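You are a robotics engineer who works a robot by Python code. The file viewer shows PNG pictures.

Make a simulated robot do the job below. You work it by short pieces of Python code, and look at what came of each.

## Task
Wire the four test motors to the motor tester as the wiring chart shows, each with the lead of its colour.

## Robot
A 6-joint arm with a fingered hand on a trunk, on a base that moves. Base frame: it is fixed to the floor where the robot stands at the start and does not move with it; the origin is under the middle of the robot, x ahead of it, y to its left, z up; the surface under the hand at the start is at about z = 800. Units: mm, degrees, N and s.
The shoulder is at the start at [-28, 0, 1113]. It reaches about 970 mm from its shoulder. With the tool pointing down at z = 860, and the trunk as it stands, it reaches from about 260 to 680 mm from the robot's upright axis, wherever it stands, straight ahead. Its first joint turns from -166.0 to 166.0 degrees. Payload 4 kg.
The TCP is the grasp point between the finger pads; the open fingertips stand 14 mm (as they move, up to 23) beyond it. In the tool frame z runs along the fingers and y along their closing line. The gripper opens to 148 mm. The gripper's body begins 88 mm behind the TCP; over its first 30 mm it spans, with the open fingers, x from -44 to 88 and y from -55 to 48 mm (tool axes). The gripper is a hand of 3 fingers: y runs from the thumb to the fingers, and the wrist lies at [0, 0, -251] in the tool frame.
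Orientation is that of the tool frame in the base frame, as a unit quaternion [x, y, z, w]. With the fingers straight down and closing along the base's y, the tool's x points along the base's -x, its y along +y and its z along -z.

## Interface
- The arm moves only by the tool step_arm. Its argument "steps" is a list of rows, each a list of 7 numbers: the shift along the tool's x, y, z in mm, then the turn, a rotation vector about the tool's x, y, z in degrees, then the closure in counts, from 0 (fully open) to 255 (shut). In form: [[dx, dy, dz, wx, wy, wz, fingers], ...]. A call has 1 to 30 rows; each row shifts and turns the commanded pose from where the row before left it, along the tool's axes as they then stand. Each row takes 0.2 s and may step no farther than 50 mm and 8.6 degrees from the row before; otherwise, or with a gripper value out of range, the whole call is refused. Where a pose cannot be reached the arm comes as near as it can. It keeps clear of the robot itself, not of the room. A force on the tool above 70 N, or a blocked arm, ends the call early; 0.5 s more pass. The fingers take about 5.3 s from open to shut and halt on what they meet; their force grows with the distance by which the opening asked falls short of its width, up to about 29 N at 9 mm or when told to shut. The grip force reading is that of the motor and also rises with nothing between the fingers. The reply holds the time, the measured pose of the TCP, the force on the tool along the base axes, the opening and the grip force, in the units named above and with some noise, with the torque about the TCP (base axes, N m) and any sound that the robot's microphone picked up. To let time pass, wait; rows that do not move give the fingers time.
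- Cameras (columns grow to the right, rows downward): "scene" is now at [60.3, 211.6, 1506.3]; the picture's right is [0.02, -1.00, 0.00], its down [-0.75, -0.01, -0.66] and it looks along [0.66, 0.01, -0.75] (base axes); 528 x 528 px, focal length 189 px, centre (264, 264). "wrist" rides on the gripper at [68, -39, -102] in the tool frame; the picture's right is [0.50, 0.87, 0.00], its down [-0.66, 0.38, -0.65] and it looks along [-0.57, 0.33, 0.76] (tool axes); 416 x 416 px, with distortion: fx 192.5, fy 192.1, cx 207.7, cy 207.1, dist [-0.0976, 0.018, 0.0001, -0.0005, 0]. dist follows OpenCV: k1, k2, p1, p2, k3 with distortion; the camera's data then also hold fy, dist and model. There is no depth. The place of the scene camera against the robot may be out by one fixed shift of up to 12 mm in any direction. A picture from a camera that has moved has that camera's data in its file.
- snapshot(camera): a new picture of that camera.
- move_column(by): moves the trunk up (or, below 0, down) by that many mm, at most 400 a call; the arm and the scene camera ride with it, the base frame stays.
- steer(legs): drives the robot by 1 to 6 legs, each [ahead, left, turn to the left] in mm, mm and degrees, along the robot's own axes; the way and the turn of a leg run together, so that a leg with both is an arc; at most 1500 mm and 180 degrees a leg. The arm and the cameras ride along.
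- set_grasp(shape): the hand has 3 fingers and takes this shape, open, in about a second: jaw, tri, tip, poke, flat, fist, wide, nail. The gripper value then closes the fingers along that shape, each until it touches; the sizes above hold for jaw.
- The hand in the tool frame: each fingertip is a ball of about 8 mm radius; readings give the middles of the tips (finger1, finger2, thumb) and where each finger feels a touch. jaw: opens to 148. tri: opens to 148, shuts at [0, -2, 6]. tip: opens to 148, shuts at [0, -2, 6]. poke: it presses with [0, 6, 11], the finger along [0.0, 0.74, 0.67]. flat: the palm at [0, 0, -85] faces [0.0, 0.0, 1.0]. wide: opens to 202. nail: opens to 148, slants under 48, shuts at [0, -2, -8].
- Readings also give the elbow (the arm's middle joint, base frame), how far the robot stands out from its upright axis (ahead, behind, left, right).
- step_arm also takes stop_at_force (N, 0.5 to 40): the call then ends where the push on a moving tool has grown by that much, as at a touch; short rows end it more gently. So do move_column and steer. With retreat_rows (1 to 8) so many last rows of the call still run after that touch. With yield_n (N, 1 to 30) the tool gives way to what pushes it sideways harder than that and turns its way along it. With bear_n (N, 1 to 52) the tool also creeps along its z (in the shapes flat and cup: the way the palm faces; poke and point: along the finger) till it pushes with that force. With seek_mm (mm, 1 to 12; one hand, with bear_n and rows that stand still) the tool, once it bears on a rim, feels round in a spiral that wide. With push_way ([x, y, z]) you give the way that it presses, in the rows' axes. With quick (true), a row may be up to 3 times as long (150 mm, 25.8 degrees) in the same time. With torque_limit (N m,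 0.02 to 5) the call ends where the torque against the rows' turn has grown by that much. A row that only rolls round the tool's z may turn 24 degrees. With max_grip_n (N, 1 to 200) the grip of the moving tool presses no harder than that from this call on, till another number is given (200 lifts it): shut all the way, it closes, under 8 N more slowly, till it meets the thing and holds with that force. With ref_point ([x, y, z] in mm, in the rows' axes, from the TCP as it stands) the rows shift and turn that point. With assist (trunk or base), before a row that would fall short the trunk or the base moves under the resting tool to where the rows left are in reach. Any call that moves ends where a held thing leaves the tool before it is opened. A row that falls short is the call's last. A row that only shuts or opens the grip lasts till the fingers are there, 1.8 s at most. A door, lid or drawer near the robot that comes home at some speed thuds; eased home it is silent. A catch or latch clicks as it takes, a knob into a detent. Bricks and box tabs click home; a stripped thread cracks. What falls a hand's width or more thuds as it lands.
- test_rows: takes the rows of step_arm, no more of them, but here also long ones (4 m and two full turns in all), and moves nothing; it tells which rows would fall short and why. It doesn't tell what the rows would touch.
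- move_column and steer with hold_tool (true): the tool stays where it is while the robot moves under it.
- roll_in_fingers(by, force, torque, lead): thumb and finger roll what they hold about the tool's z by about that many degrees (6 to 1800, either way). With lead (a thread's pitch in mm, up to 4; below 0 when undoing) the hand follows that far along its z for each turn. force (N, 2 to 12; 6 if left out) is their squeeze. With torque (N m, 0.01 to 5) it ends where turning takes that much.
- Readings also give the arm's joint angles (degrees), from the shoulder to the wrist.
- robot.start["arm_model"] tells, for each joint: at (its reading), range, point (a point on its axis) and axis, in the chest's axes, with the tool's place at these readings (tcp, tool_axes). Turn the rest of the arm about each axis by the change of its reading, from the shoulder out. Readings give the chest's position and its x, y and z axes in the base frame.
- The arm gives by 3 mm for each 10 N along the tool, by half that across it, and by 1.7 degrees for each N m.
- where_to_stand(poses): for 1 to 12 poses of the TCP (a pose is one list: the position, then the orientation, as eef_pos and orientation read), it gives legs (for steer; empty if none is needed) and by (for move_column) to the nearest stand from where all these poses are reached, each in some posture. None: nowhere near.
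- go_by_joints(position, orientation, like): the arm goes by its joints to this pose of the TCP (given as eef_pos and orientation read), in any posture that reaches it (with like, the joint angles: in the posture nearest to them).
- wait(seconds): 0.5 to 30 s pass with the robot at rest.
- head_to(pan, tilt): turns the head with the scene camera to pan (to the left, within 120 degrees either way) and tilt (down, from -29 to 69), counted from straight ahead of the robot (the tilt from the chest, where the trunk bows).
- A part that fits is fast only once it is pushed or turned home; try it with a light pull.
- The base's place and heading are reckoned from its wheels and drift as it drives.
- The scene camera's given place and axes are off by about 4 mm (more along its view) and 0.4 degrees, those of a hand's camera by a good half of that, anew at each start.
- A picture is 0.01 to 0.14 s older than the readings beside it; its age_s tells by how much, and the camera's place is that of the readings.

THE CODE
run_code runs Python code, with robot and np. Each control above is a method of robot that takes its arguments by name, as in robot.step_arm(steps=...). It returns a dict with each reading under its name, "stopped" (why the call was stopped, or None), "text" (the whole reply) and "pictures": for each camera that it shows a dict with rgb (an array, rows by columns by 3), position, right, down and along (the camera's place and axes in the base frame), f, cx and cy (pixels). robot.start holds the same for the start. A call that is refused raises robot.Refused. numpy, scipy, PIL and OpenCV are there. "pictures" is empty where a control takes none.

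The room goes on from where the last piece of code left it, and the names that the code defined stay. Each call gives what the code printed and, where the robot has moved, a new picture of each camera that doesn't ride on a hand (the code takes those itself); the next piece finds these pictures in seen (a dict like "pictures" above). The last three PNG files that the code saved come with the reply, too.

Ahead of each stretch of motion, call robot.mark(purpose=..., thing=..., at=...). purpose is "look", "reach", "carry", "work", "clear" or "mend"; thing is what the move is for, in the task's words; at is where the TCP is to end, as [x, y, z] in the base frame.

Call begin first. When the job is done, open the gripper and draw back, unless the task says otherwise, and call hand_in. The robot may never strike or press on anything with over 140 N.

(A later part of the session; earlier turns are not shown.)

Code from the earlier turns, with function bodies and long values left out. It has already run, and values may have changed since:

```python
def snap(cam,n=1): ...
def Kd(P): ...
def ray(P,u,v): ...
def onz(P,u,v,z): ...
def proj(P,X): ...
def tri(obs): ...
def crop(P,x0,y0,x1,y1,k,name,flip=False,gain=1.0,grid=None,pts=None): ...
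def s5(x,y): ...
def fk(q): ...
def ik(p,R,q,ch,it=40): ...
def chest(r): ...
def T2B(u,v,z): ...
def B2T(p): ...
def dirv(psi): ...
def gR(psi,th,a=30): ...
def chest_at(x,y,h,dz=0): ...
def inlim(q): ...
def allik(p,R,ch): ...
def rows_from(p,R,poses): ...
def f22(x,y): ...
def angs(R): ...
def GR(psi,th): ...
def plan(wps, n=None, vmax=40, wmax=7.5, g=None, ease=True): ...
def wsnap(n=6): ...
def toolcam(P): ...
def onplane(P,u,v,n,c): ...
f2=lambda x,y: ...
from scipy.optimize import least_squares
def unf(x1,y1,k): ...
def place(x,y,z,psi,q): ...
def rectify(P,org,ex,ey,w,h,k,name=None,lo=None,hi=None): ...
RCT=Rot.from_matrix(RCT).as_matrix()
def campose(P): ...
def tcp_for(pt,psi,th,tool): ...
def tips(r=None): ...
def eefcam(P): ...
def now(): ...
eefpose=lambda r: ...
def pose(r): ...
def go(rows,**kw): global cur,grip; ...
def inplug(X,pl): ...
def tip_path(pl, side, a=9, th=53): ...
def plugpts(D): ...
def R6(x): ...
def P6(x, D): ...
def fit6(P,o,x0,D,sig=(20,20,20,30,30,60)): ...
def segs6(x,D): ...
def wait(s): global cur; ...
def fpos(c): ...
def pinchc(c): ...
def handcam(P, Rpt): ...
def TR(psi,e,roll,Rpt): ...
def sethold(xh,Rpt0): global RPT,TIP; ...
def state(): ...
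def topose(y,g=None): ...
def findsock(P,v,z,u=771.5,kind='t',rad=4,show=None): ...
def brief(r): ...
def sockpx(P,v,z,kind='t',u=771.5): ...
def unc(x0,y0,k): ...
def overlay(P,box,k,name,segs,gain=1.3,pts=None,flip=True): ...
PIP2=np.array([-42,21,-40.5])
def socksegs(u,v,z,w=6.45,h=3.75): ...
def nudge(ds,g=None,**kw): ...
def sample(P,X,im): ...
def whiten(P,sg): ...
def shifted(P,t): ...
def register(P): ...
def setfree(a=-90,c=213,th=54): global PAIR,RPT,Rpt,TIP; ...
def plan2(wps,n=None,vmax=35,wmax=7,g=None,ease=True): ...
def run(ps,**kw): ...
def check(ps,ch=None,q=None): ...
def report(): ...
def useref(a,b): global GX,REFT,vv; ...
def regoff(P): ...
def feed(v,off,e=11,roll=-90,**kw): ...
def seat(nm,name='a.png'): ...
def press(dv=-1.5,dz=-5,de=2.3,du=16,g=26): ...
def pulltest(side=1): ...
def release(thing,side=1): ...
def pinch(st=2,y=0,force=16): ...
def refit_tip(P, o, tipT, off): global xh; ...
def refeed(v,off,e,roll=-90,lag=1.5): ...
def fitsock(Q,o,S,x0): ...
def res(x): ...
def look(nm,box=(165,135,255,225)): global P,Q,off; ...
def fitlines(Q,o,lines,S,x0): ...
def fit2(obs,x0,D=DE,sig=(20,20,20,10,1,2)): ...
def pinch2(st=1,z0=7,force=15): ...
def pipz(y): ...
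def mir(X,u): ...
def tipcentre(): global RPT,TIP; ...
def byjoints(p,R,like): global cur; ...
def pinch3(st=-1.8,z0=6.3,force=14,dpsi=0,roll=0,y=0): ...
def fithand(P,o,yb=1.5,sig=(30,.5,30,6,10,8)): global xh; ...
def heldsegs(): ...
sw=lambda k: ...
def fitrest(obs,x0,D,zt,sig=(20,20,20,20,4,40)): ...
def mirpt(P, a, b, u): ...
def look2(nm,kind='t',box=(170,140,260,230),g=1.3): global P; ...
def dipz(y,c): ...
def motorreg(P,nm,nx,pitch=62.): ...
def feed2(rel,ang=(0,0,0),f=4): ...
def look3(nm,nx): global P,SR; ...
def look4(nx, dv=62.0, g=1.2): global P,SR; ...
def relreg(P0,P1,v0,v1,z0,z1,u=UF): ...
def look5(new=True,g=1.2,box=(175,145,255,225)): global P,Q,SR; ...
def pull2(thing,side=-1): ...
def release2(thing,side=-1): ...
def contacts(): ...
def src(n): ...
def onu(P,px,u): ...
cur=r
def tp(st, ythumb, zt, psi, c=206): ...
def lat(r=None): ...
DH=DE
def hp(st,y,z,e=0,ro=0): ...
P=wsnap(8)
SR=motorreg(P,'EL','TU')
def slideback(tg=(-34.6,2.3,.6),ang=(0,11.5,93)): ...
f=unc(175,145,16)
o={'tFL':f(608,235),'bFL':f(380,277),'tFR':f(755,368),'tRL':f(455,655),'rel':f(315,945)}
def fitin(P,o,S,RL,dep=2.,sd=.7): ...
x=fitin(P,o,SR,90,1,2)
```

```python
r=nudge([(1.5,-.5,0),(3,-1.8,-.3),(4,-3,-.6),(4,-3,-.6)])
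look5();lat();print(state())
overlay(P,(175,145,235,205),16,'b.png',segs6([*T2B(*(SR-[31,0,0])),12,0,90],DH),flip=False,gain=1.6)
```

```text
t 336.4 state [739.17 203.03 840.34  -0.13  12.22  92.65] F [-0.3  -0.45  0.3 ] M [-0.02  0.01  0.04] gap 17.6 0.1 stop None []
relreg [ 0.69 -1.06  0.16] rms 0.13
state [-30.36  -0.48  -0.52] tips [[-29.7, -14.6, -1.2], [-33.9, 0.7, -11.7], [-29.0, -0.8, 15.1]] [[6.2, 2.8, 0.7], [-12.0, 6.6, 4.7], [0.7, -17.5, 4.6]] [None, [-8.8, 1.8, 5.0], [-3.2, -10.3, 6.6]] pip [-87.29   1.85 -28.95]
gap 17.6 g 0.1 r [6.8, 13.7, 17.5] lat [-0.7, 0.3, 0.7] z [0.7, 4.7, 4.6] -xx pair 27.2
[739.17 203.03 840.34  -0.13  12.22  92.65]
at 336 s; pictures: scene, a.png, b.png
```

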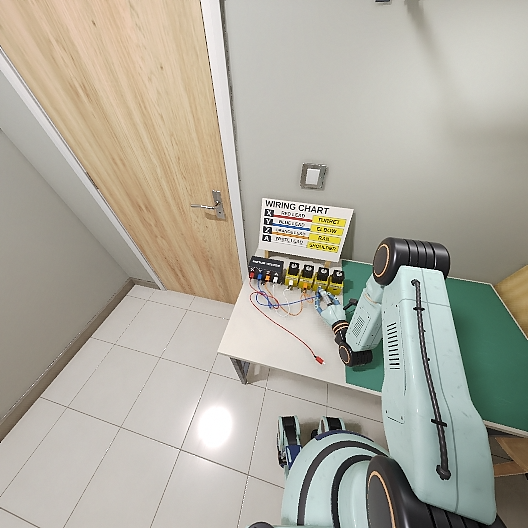

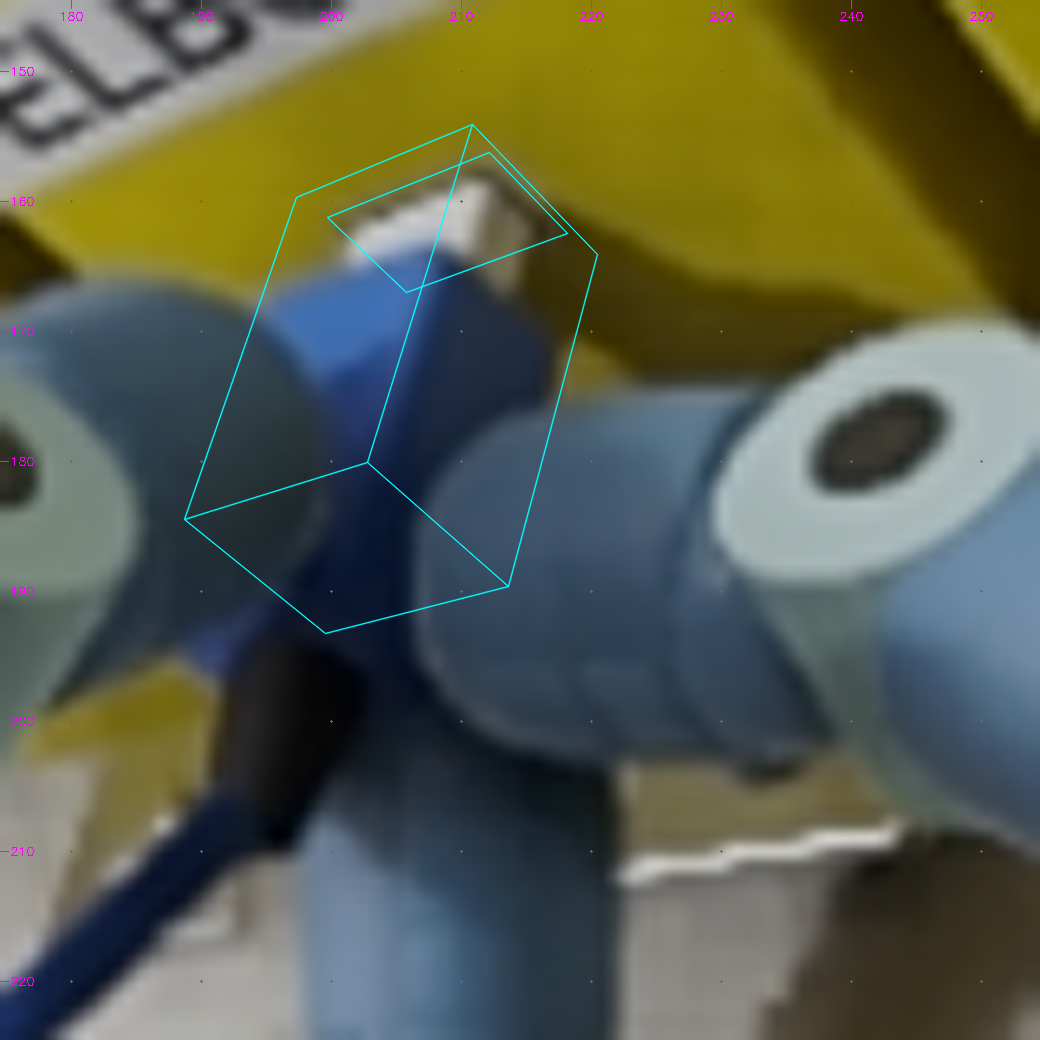

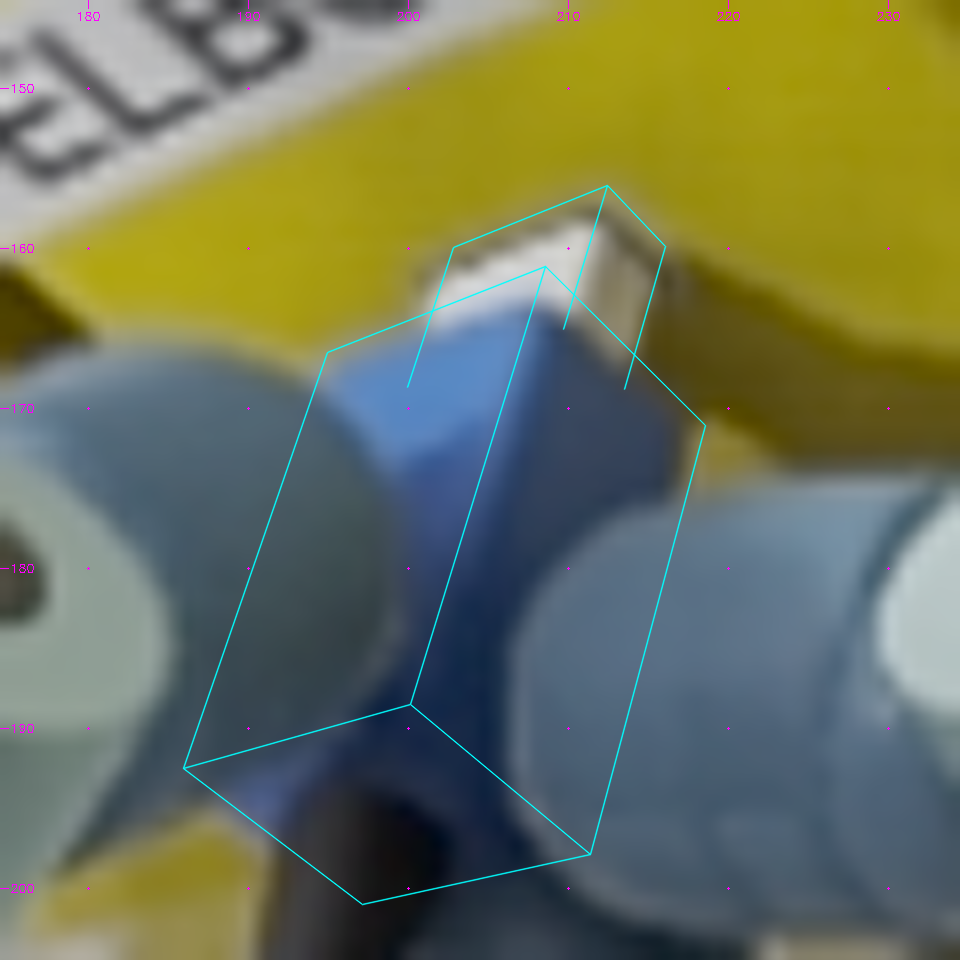

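```python
r=nudge([(0,0,0),(1.5,0,-.3),(3.2,0,-.7),(4.5,0,-1),(4.5,0,-1)],g=255,max_grip_n=12)
look5();lat();print(state())
overlay(P,(175,150,235,210),16,'b.png',segs6([*T2B(*(SR-[31,0,0])),12,0,90],DH),flip=False,gain=1.6)
```

```text
t 338.5 state [740.85 201.42 838.35  -0.16  12.15  92.74] F [-7.82 -3.14  1.9 ] M [-0.04 -0.05  0.  ] gap 12.8 11.7 stop None []
relreg [ 0.36 -0.7   1.37] rms 0.12
state [-29.    -1.73  -1.3 ] tips [[-28.6, -9.8, -2.1], [-32.2, -2.7, -12.0], [-28.8, -3.4, 10.9]] [[1.0, 0.5, 3.0], [-9.9, 7.0, 4.0], [0.1, -13.9, 3.6]] [[-1.7, -0.6, 8.1], [-8.5, 1.7, 2.8], [-2.9, -9.6, 4.9]] pip [-85.89   0.68 -29.82]
gap 12.8 g 11.7 r [1.1, 12.1, 13.9] lat [-0.1, -1.1, 0.1] z [3.0, 4.0, 3.6] xxx pair 23.2
[740.85 201.42 838.35  -0.16  12.15  92.74]
at 339 s; pictures: scene, a.png, b.png
```

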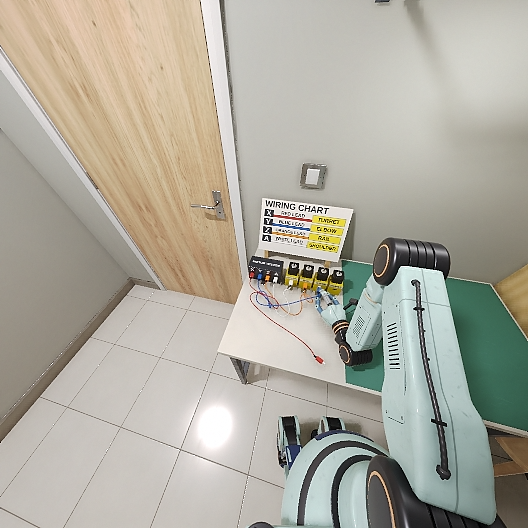

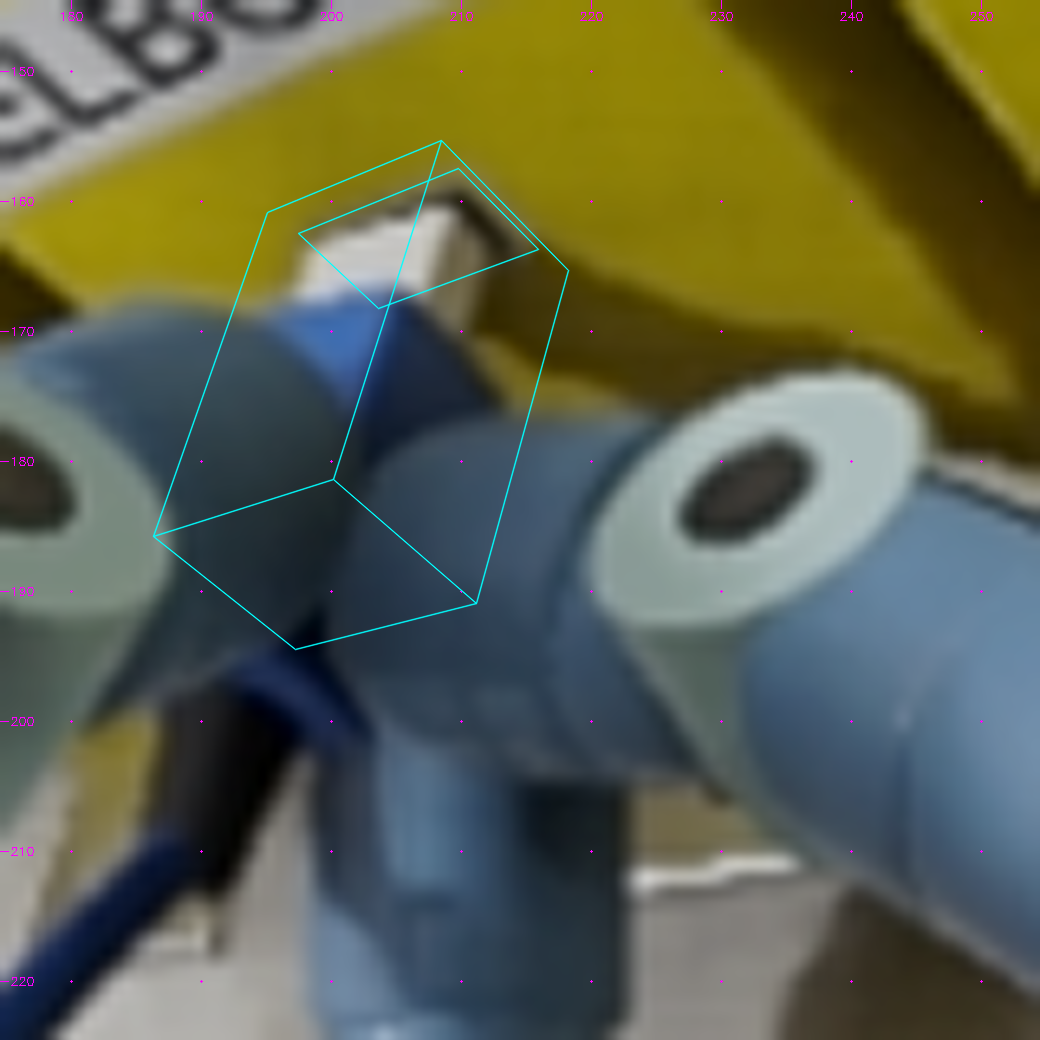

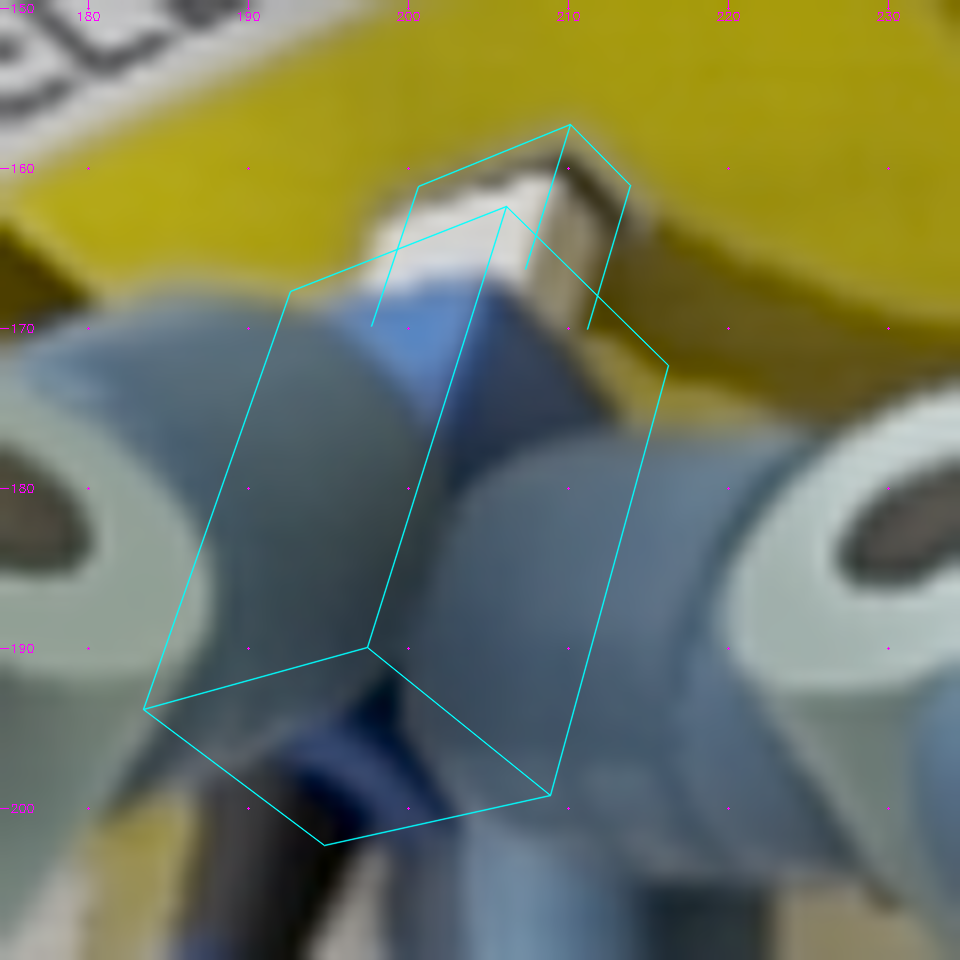

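```python
f=unc(175,150,16)
for k,q in (('mL',(557,170)),('nL',(373,226)),('mR',(608,240))): print(k,onu(P,f(*q),SR[0])-SR)
o={'tFL':f(492,270),'bFL':f(290,312),'tRL':f(318,722),'tRR':f(462,845),'rel':f(232,945),'mL':f(557,170),'nL':f(373,226),'mR':f(608,240)}
x=fitin(P,o,SR+[0,1.8,-.5],90,0,.5)
overlay(P,(175,150,235,210),16,'b.png',segs6(x,DH),flip=False,gain=1.6)
```

```text
mL [ 0.  -4.2  1.6]
nL [0.   7.18 2.55]
mR [ 0.   -3.34 -3.39]
rear [-32.19   1.57   0.5 ] tip [ 0.77  0.09 -0.39] [ 9.41  1.54 96.21] maxres 2.355063576839001
tips rel rear [array([  4.4, -14.3,  -2.8]), array([  0.7,  -7.3, -12.7]), array([ 4.2, -7.9, 10.2])] closed [array([ 11.2, -24. ,  -5.1]), array([  1.6,  -5.3, -12.9]), array([ 6.3, -7.2,  8.9])]
at 339 s; pictures: b.png
```

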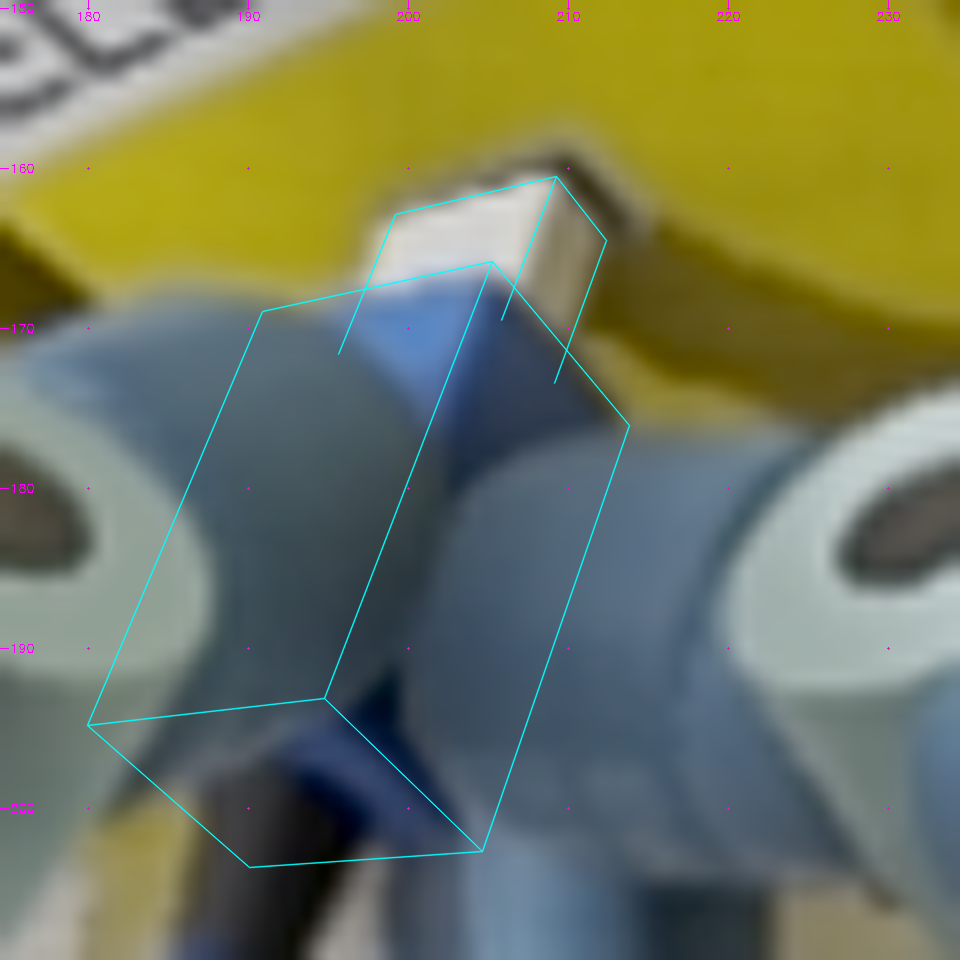

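```python
tipcentre()
r=nudge([(-1.5,-1.3,.2,0,.3,-1),(-2.3,-2.6,.5,0,.6,-2.3),(-2.2,-3.8,.7,0,.8,-3.2),(-1.2,-4.3,.7,0,.8,-3.2),(0,-4.3,.7,0,.8,-3.2),(0,-4.3,.7,0,.8,-3.2)])
look5();lat();print(state())
overlay(P,(175,150,235,210),16,'b.png',segs6([*T2B(*(SR-[31,0,0])),12,0,90],DH),flip=False,gain=1.6)
```

```text
t 339.8 state [741.01 195.97 840.12  -0.23  13.1   89.96] F [-5.1  -1.88  1.7 ] M [ 0.03 -0.04  0.03] gap 12.2 11.9 stop None []
relreg [-0.19  0.33  1.64] rms 0.12
state [-29.39  -6.15   0.75] tips [[-27.2, -13.0, -0.0], [-32.4, -4.3, -9.8], [-27.2, -5.5, 12.9]] [[1.3, 0.1, 3.1], [-11.7, 5.4, 3.8], [0.1, -14.8, 3.8]] [[-4.6, -1.3, 4.9], [-7.1, 2.2, 2.5], [-1.8, -10.4, 5.3]] pip [-85.55  -4.17 -27.16]
gap 12.2 g 11.9 r [1.2, 12.8, 14.8] lat [-0.6, 1.2, 0.1] z [3.1, 3.8, 3.8] xxx pair 23.4
[741.01 195.97 840.12  -0.23  13.1   89.96]
at 340 s; pictures: scene, a.png, b.png
```

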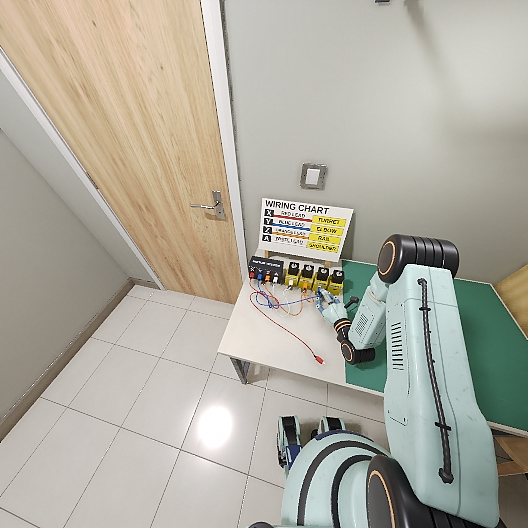

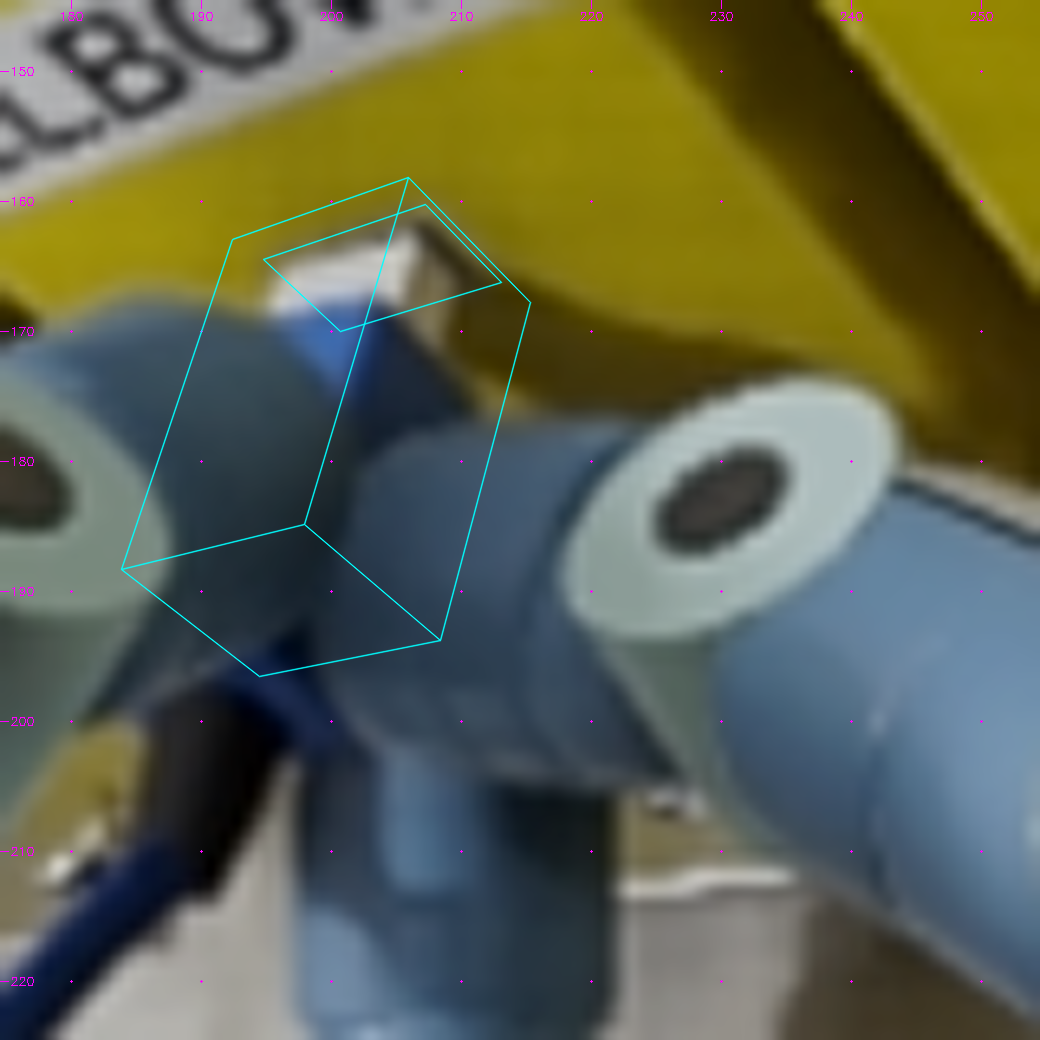

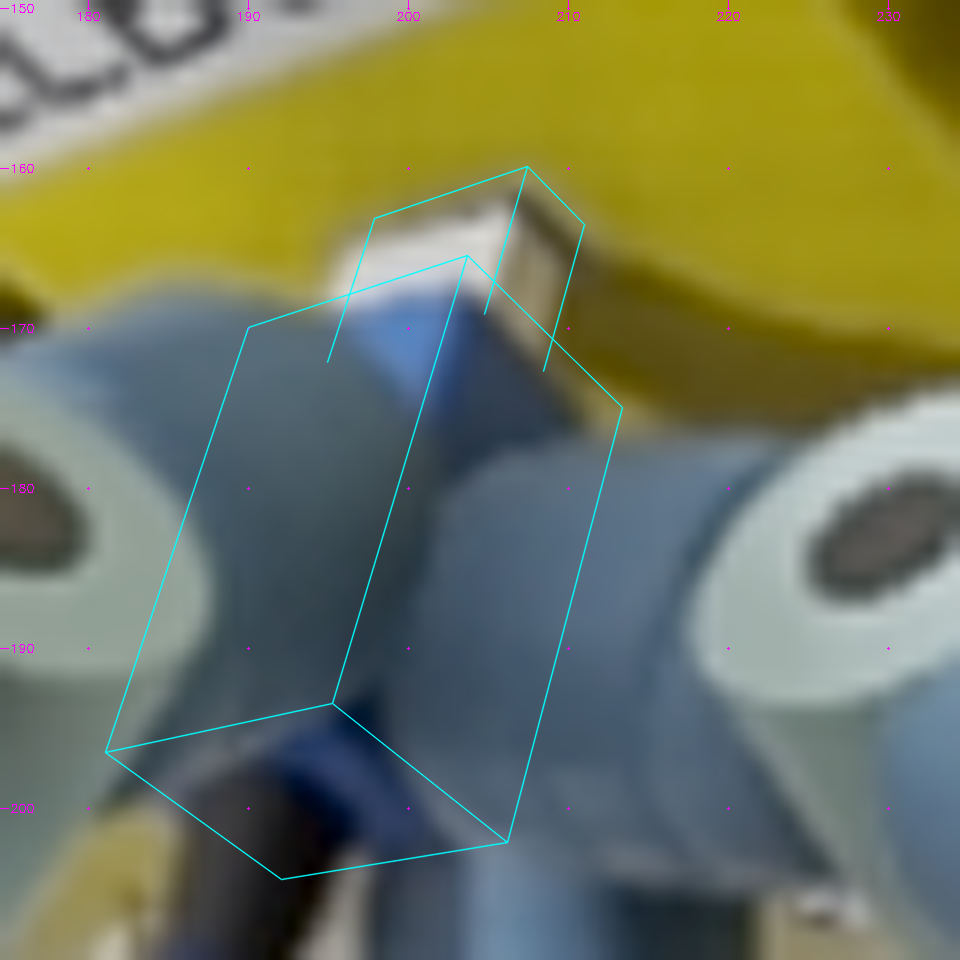

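```python
for k,q in (('mL',(517,208)),('nL',(338,248)),('mR',(567,275))): print(k,onu(P,f(*q),SR[0])-SR)
r=nudge([(-1.5,-.7,0),(-2.6,-1.8,0),(-2.6,-2.6,0),(-2.6,-2.6,0),(-2.6,-2.6,0)])
look5();lat();print(state())
overlay(P,(175,150,235,210),16,'b.png',segs6([*T2B(*(SR-[33,0,0])),12,0,90],DH),flip=False,gain=1.6)
```

```text
mL [ 0.   -4.47  1.72]
nL [0.   6.2  2.92]
mR [ 0.   -3.68 -3.31]
t 341.0 state [740.37 195.74 840.12  -0.3   13.09  89.96] F [-0.61  0.77  1.27] M [ 0.05 -0.01  0.06] gap 12.2 12.3 stop None []
relreg [ 0.35 -0.98  1.31] rms 0.11
state [-29.5   -7.69   0.41] tips [[-27.8, -13.2, 0.0], [-32.5, -6.4, -9.9], [-26.3, -6.5, 12.4]] [[0.2, -0.8, 3.1], [-11.1, 5.4, 3.5], [0.0, -14.9, 4.9]] [[-4.3, -2.4, 5.1], [-7.9, 1.5, 3.7], [-1.8, -10.5, 5.7]] pip [-85.65  -5.64 -27.51]
gap 12.2 g 12.3 r [-0.2, 12.3, 14.9] lat [-0.8, 0.9, 0.0] z [3.1, 3.5, 4.9] xxx pair 23.2
[740.37 195.74 840.12  -0.3   13.09  89.96]
at 341 s; pictures: scene, a.png, b.png
```

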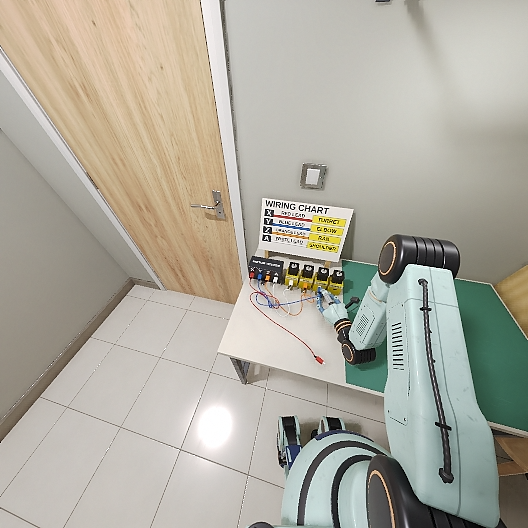

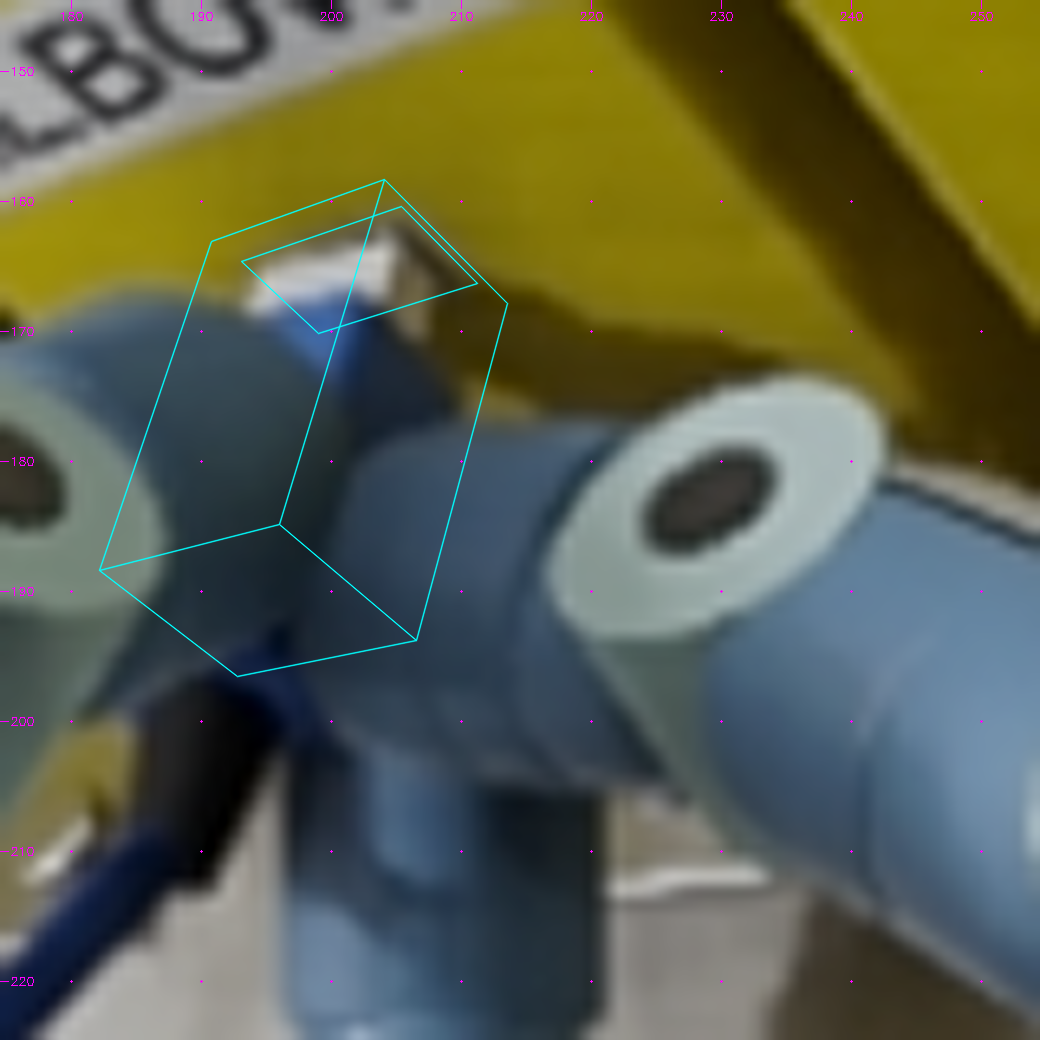

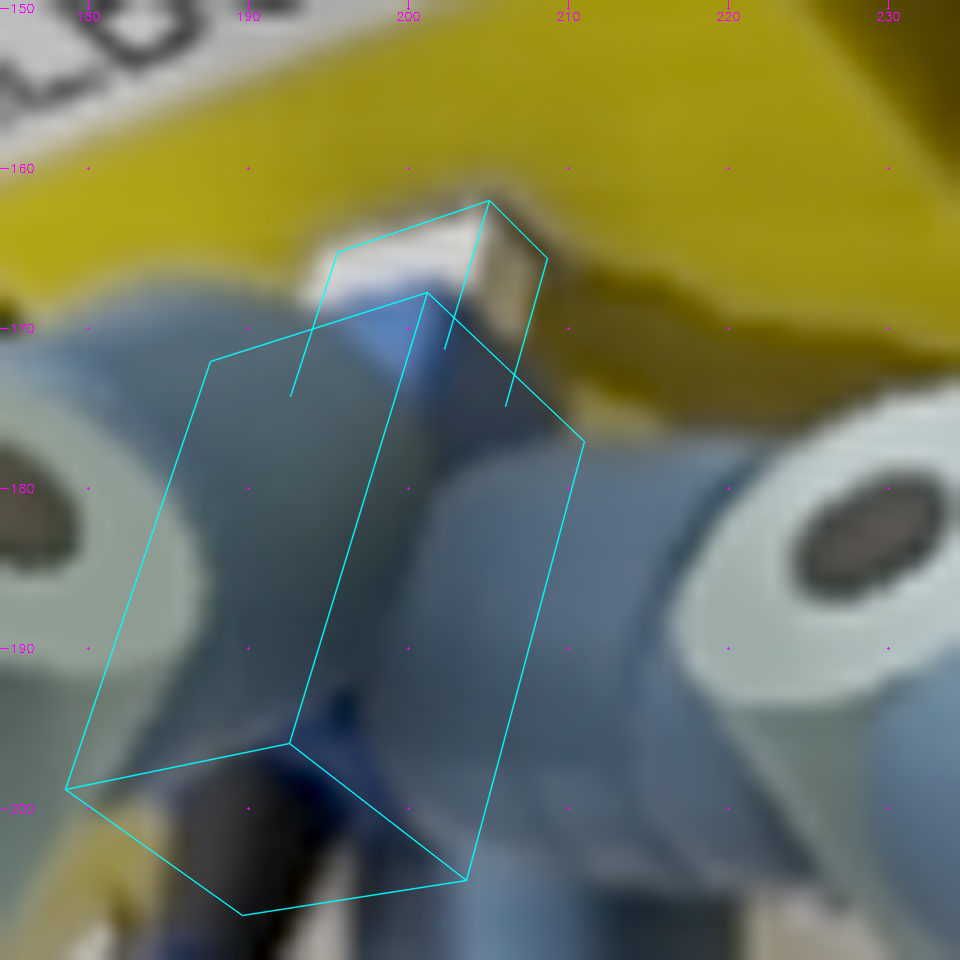

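```python
r=nudge([(-.8,-.4,0,0,0,-2),(-1,-1,.1,0,0,-4.5),(-.8,-1.3,.2,0,0,-5)])
r=nudge([(1.5,0,0),(3,0,-.1),(4.5,0,-.3),(6,0,-.5)],stop_at_force=4)
look5();lat();print(state())
overlay(P,(175,150,235,210),16,'b.png',segs6([*T2B(*(SR-[31,0,0])),12,0,90],DH),flip=False,gain=1.6)
```

```text
t 342.1 state [739.59 193.04 840.98  -0.29  12.72  84.85] F [-1.51 -0.39  1.8 ] M [ 0.05 -0.08  0.01] gap 12.2 12.0 stop None []
t 343.5 state [742.53 192.48 840.15  -0.21  12.86  84.7 ] F [-0.53 -0.09  2.4 ] M [ 0.03 -0.03  0.01] gap 12.1 11.7 stop stopped in row 4: the force on the tool changed by as much as was asked; the commanded pose now lies on the row's line, as far along as the tool got []
relreg [-0.7   0.15  1.79] rms 0.12
state [-28.39  -9.82   0.92] tips [[-26.6, -15.3, 1.0], [-30.3, -9.4, -10.0], [-25.1, -7.5, 12.8]] [[0.2, -0.8, 3.1], [-10.9, 5.8, 4.8], [0.0, -14.9, 4.9]] [[-3.4, -2.0, 4.9], [-7.5, 0.7, 3.1], [-1.7, -10.6, 5.9]] pip [-84.96 -11.45 -26.17]
gap 12.1 g 11.7 r [-0.2, 12.3, 14.9] lat [-0.8, 0.4, 0.0] z [3.1, 4.8, 4.9] xxx pair 23.4
[742.53 192.48 840.15  -0.21  12.86  84.7 ]
at 343 s; pictures: scene, a.png, b.png
```

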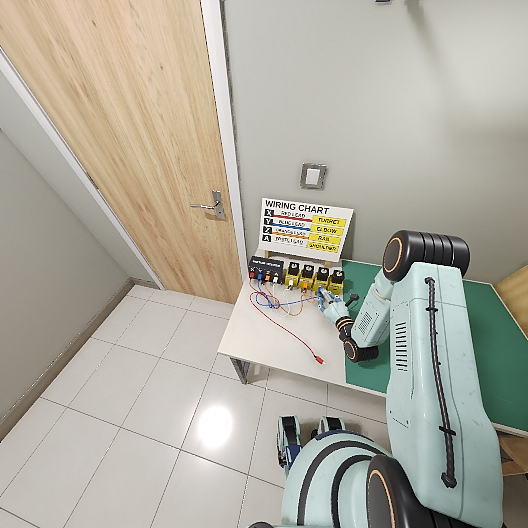

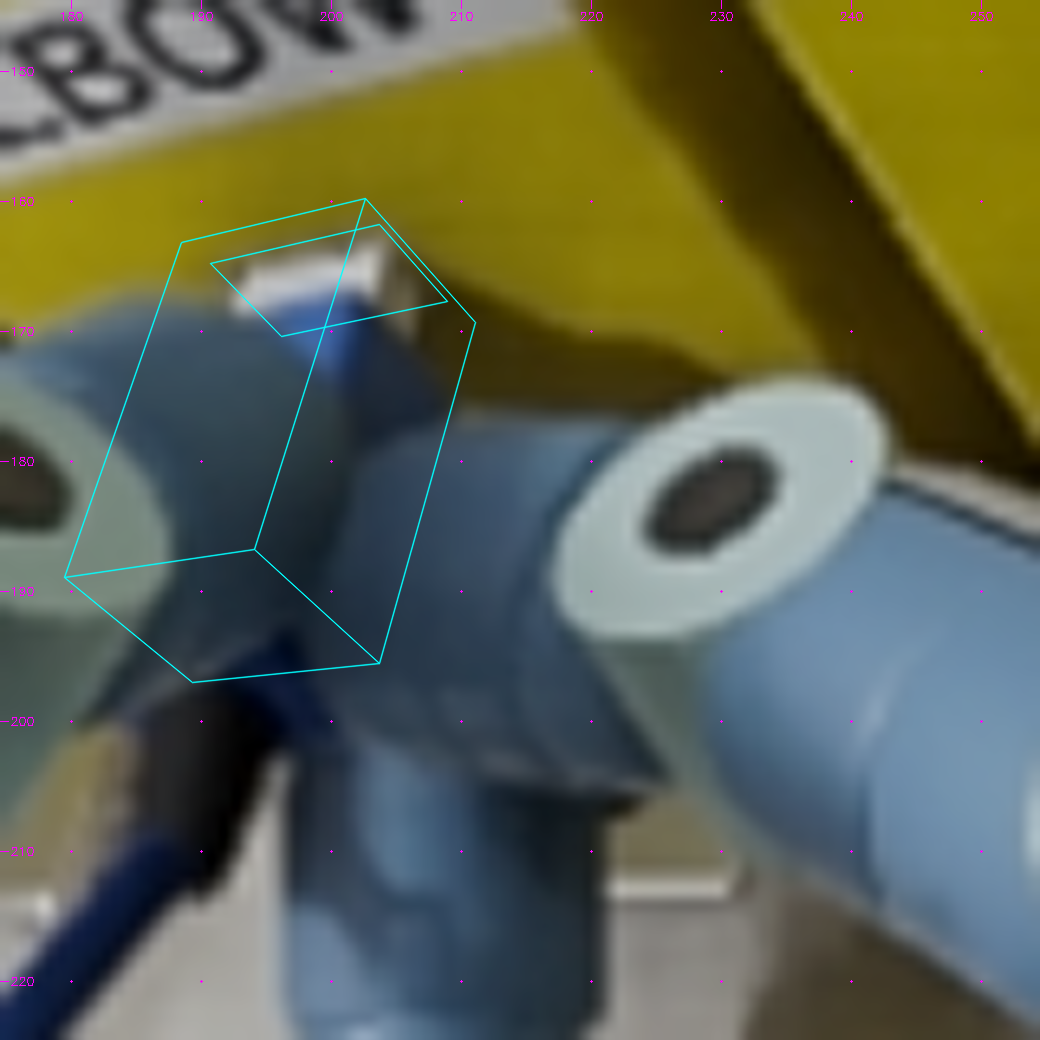

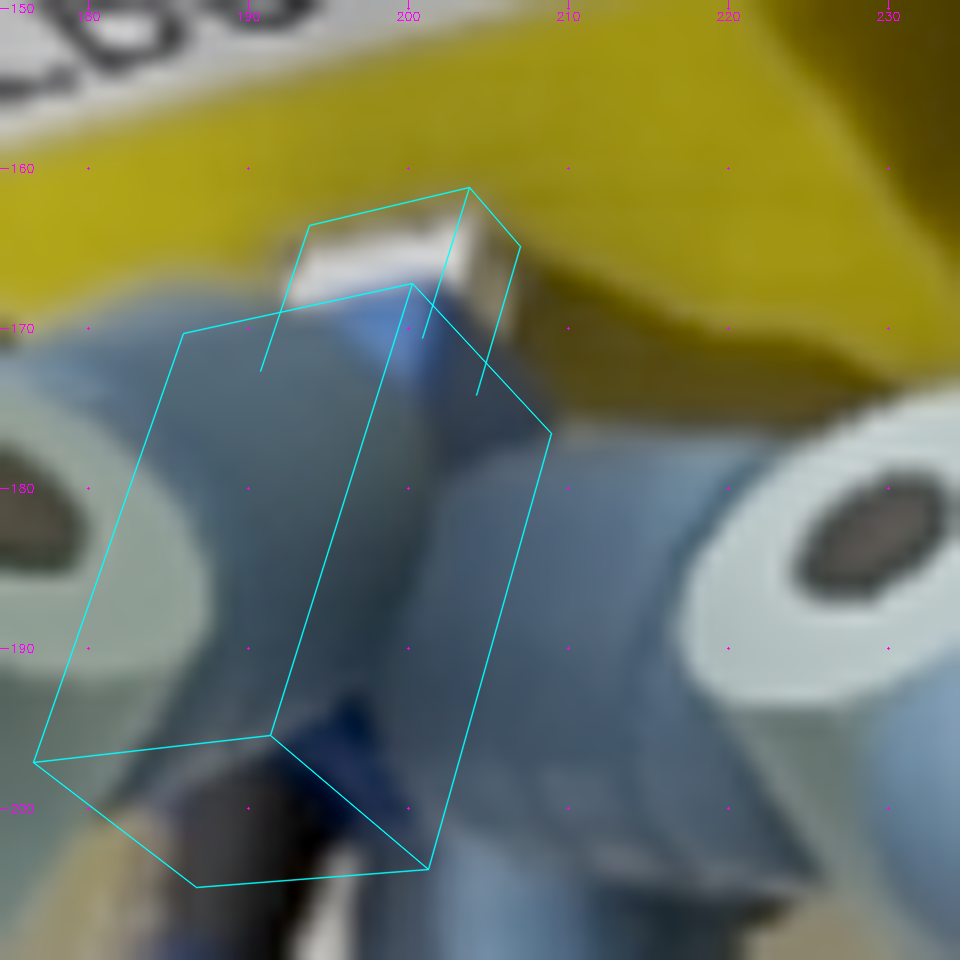

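```python
r=nudge([(1.5,.4,-.3),(3,.9,-.6),(4,1.2,-.8),(4,1.2,-.8)])
look5();lat();print(state())
overlay(P,(175,150,235,210),16,'b.png',segs6([*T2B(*(SR-[31,0,0])),12,0,90],DH),flip=False,gain=1.6)
```

```text
t 344.3 state [744.02 192.93 840.14  -0.19  12.82  84.8 ] F [-7.96 -1.38  3.1 ] M [-0.   -0.11  0.1 ] gap 12.1 12.2 stop None []
relreg [-0.99  0.4   1.22] rms 0.13
state [-27.18  -9.11   0.33] tips [[-24.9, -15.0, 0.1], [-29.1, -8.6, -10.6], [-24.7, -8.1, 11.9]] [[0.6, -0.3, 3.5], [-10.9, 5.8, 4.8], [0.5, -14.0, 3.7]] [[-3.8, -1.7, 5.3], [-8.2, 1.0, 2.7], [-3.0, -9.7, 5.7]] pip [-83.72 -10.71 -26.82]
gap 12.1 g 12.2 r [0.4, 12.3, 14.0] lat [-0.6, 0.4, 0.5] z [3.5, 4.8, 3.7] xxx pair 22.9
[744.02 192.93 840.14  -0.19  12.82  84.8 ]
at 344 s; pictures: scene, a.png, b.png
```

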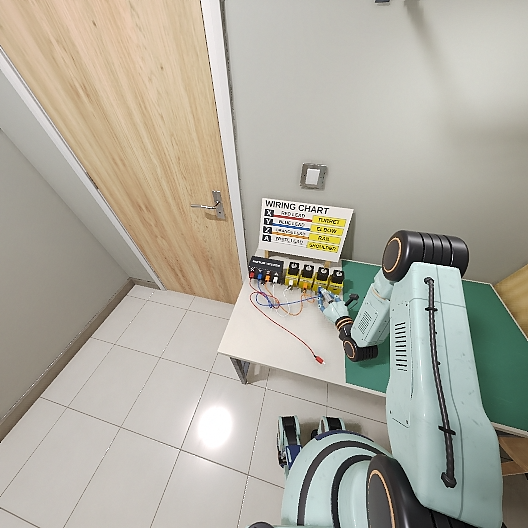

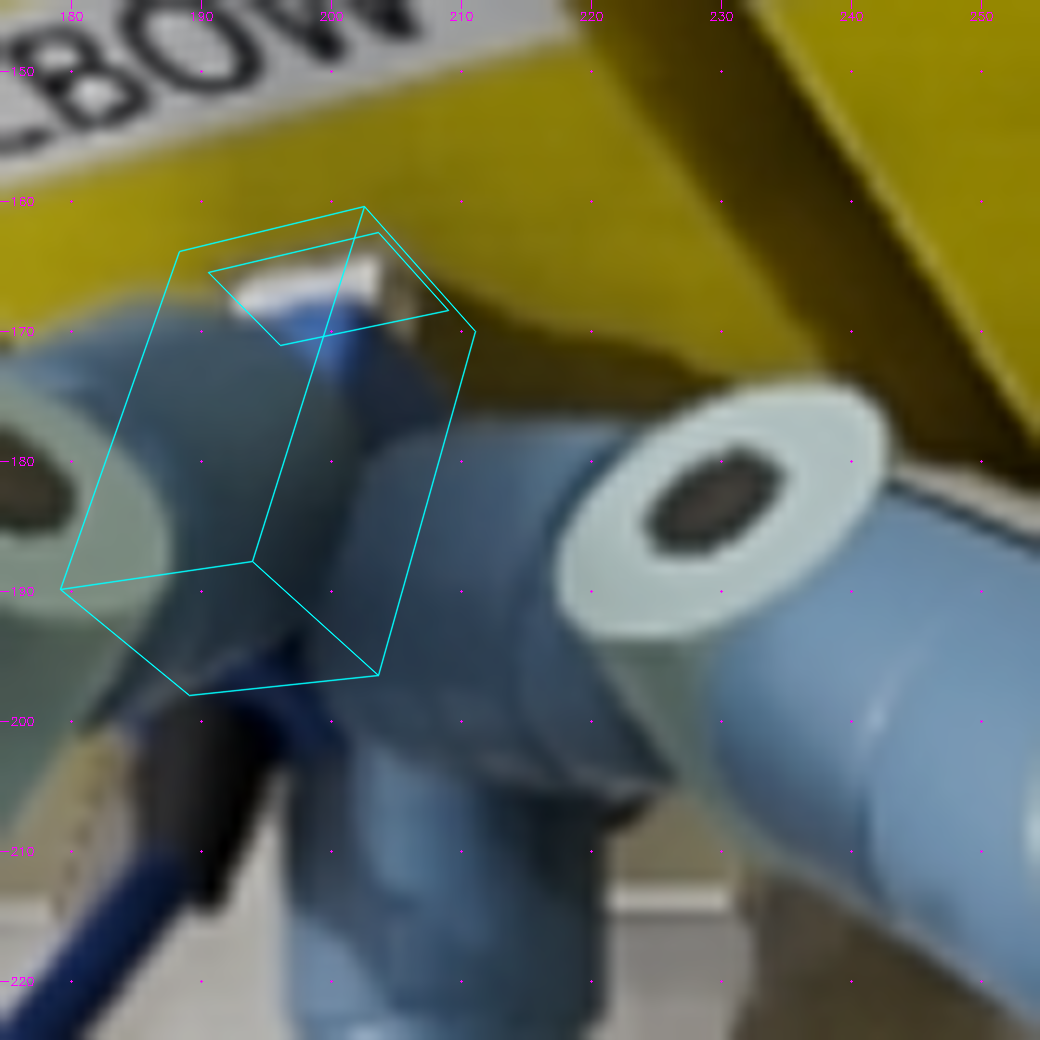

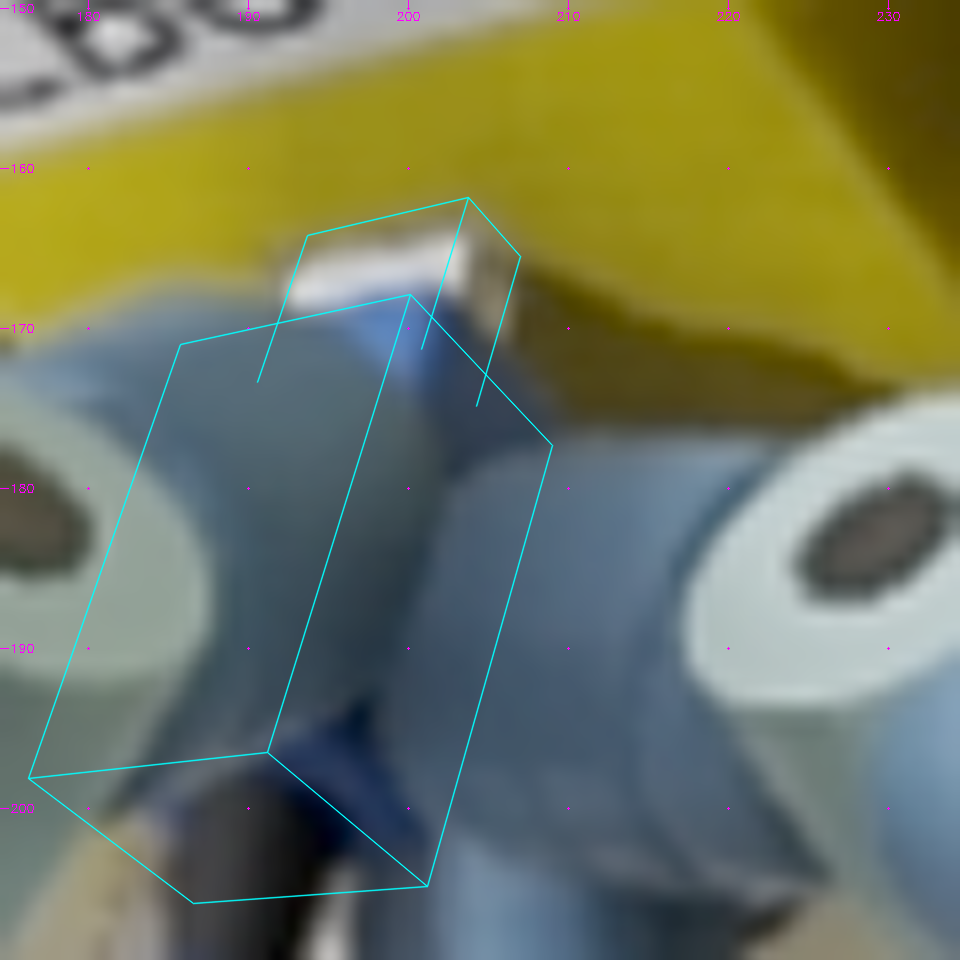

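```python
s=state()
ps=[topose(s+np.r_[q],g) for q,g in [((-.8,0,.5,0,1,0),255),((-.8,0,.5,0,1,0),218),((-.8,0,.5,0,1,0),218)]]
r=run(ps);lat()
look5();print(state())
overlay(P,(175,150,235,210),16,'b.png',segs6([*T2B(*(SR-[31,0,0])),12,0,90],DH),flip=False,gain=1.6)
```

```text
t 345.7 state [747.54 193.36 840.04  -0.1   13.82  84.87] F [-0.33 -0.25 -0.28] M [-0.01  0.03  0.01] gap 21.5 0.1 stop None []
gap 21.5 g 0.1 r [17.2, 19.5, 18.2] lat [-0.8, 0.0, -0.1] z [5.1, 6.4, 5.7] --- pair 32.6
relreg [-1.32  0.7   1.12] rms 0.13
state [-23.99  -8.38   0.15] tips [[-13.4, -28.9, -1.5], [-27.6, -4.5, -17.0], [-19.8, -4.1, 14.6]] [[15.3, 7.9, 5.1], [-16.9, 9.7, 6.4], [-0.1, -18.2, 5.7]] None pip [-80.98  -9.92 -26.06]
[747.54 193.36 840.04  -0.1   13.82  84.87]
at 346 s; pictures: scene, a.png, b.png
```

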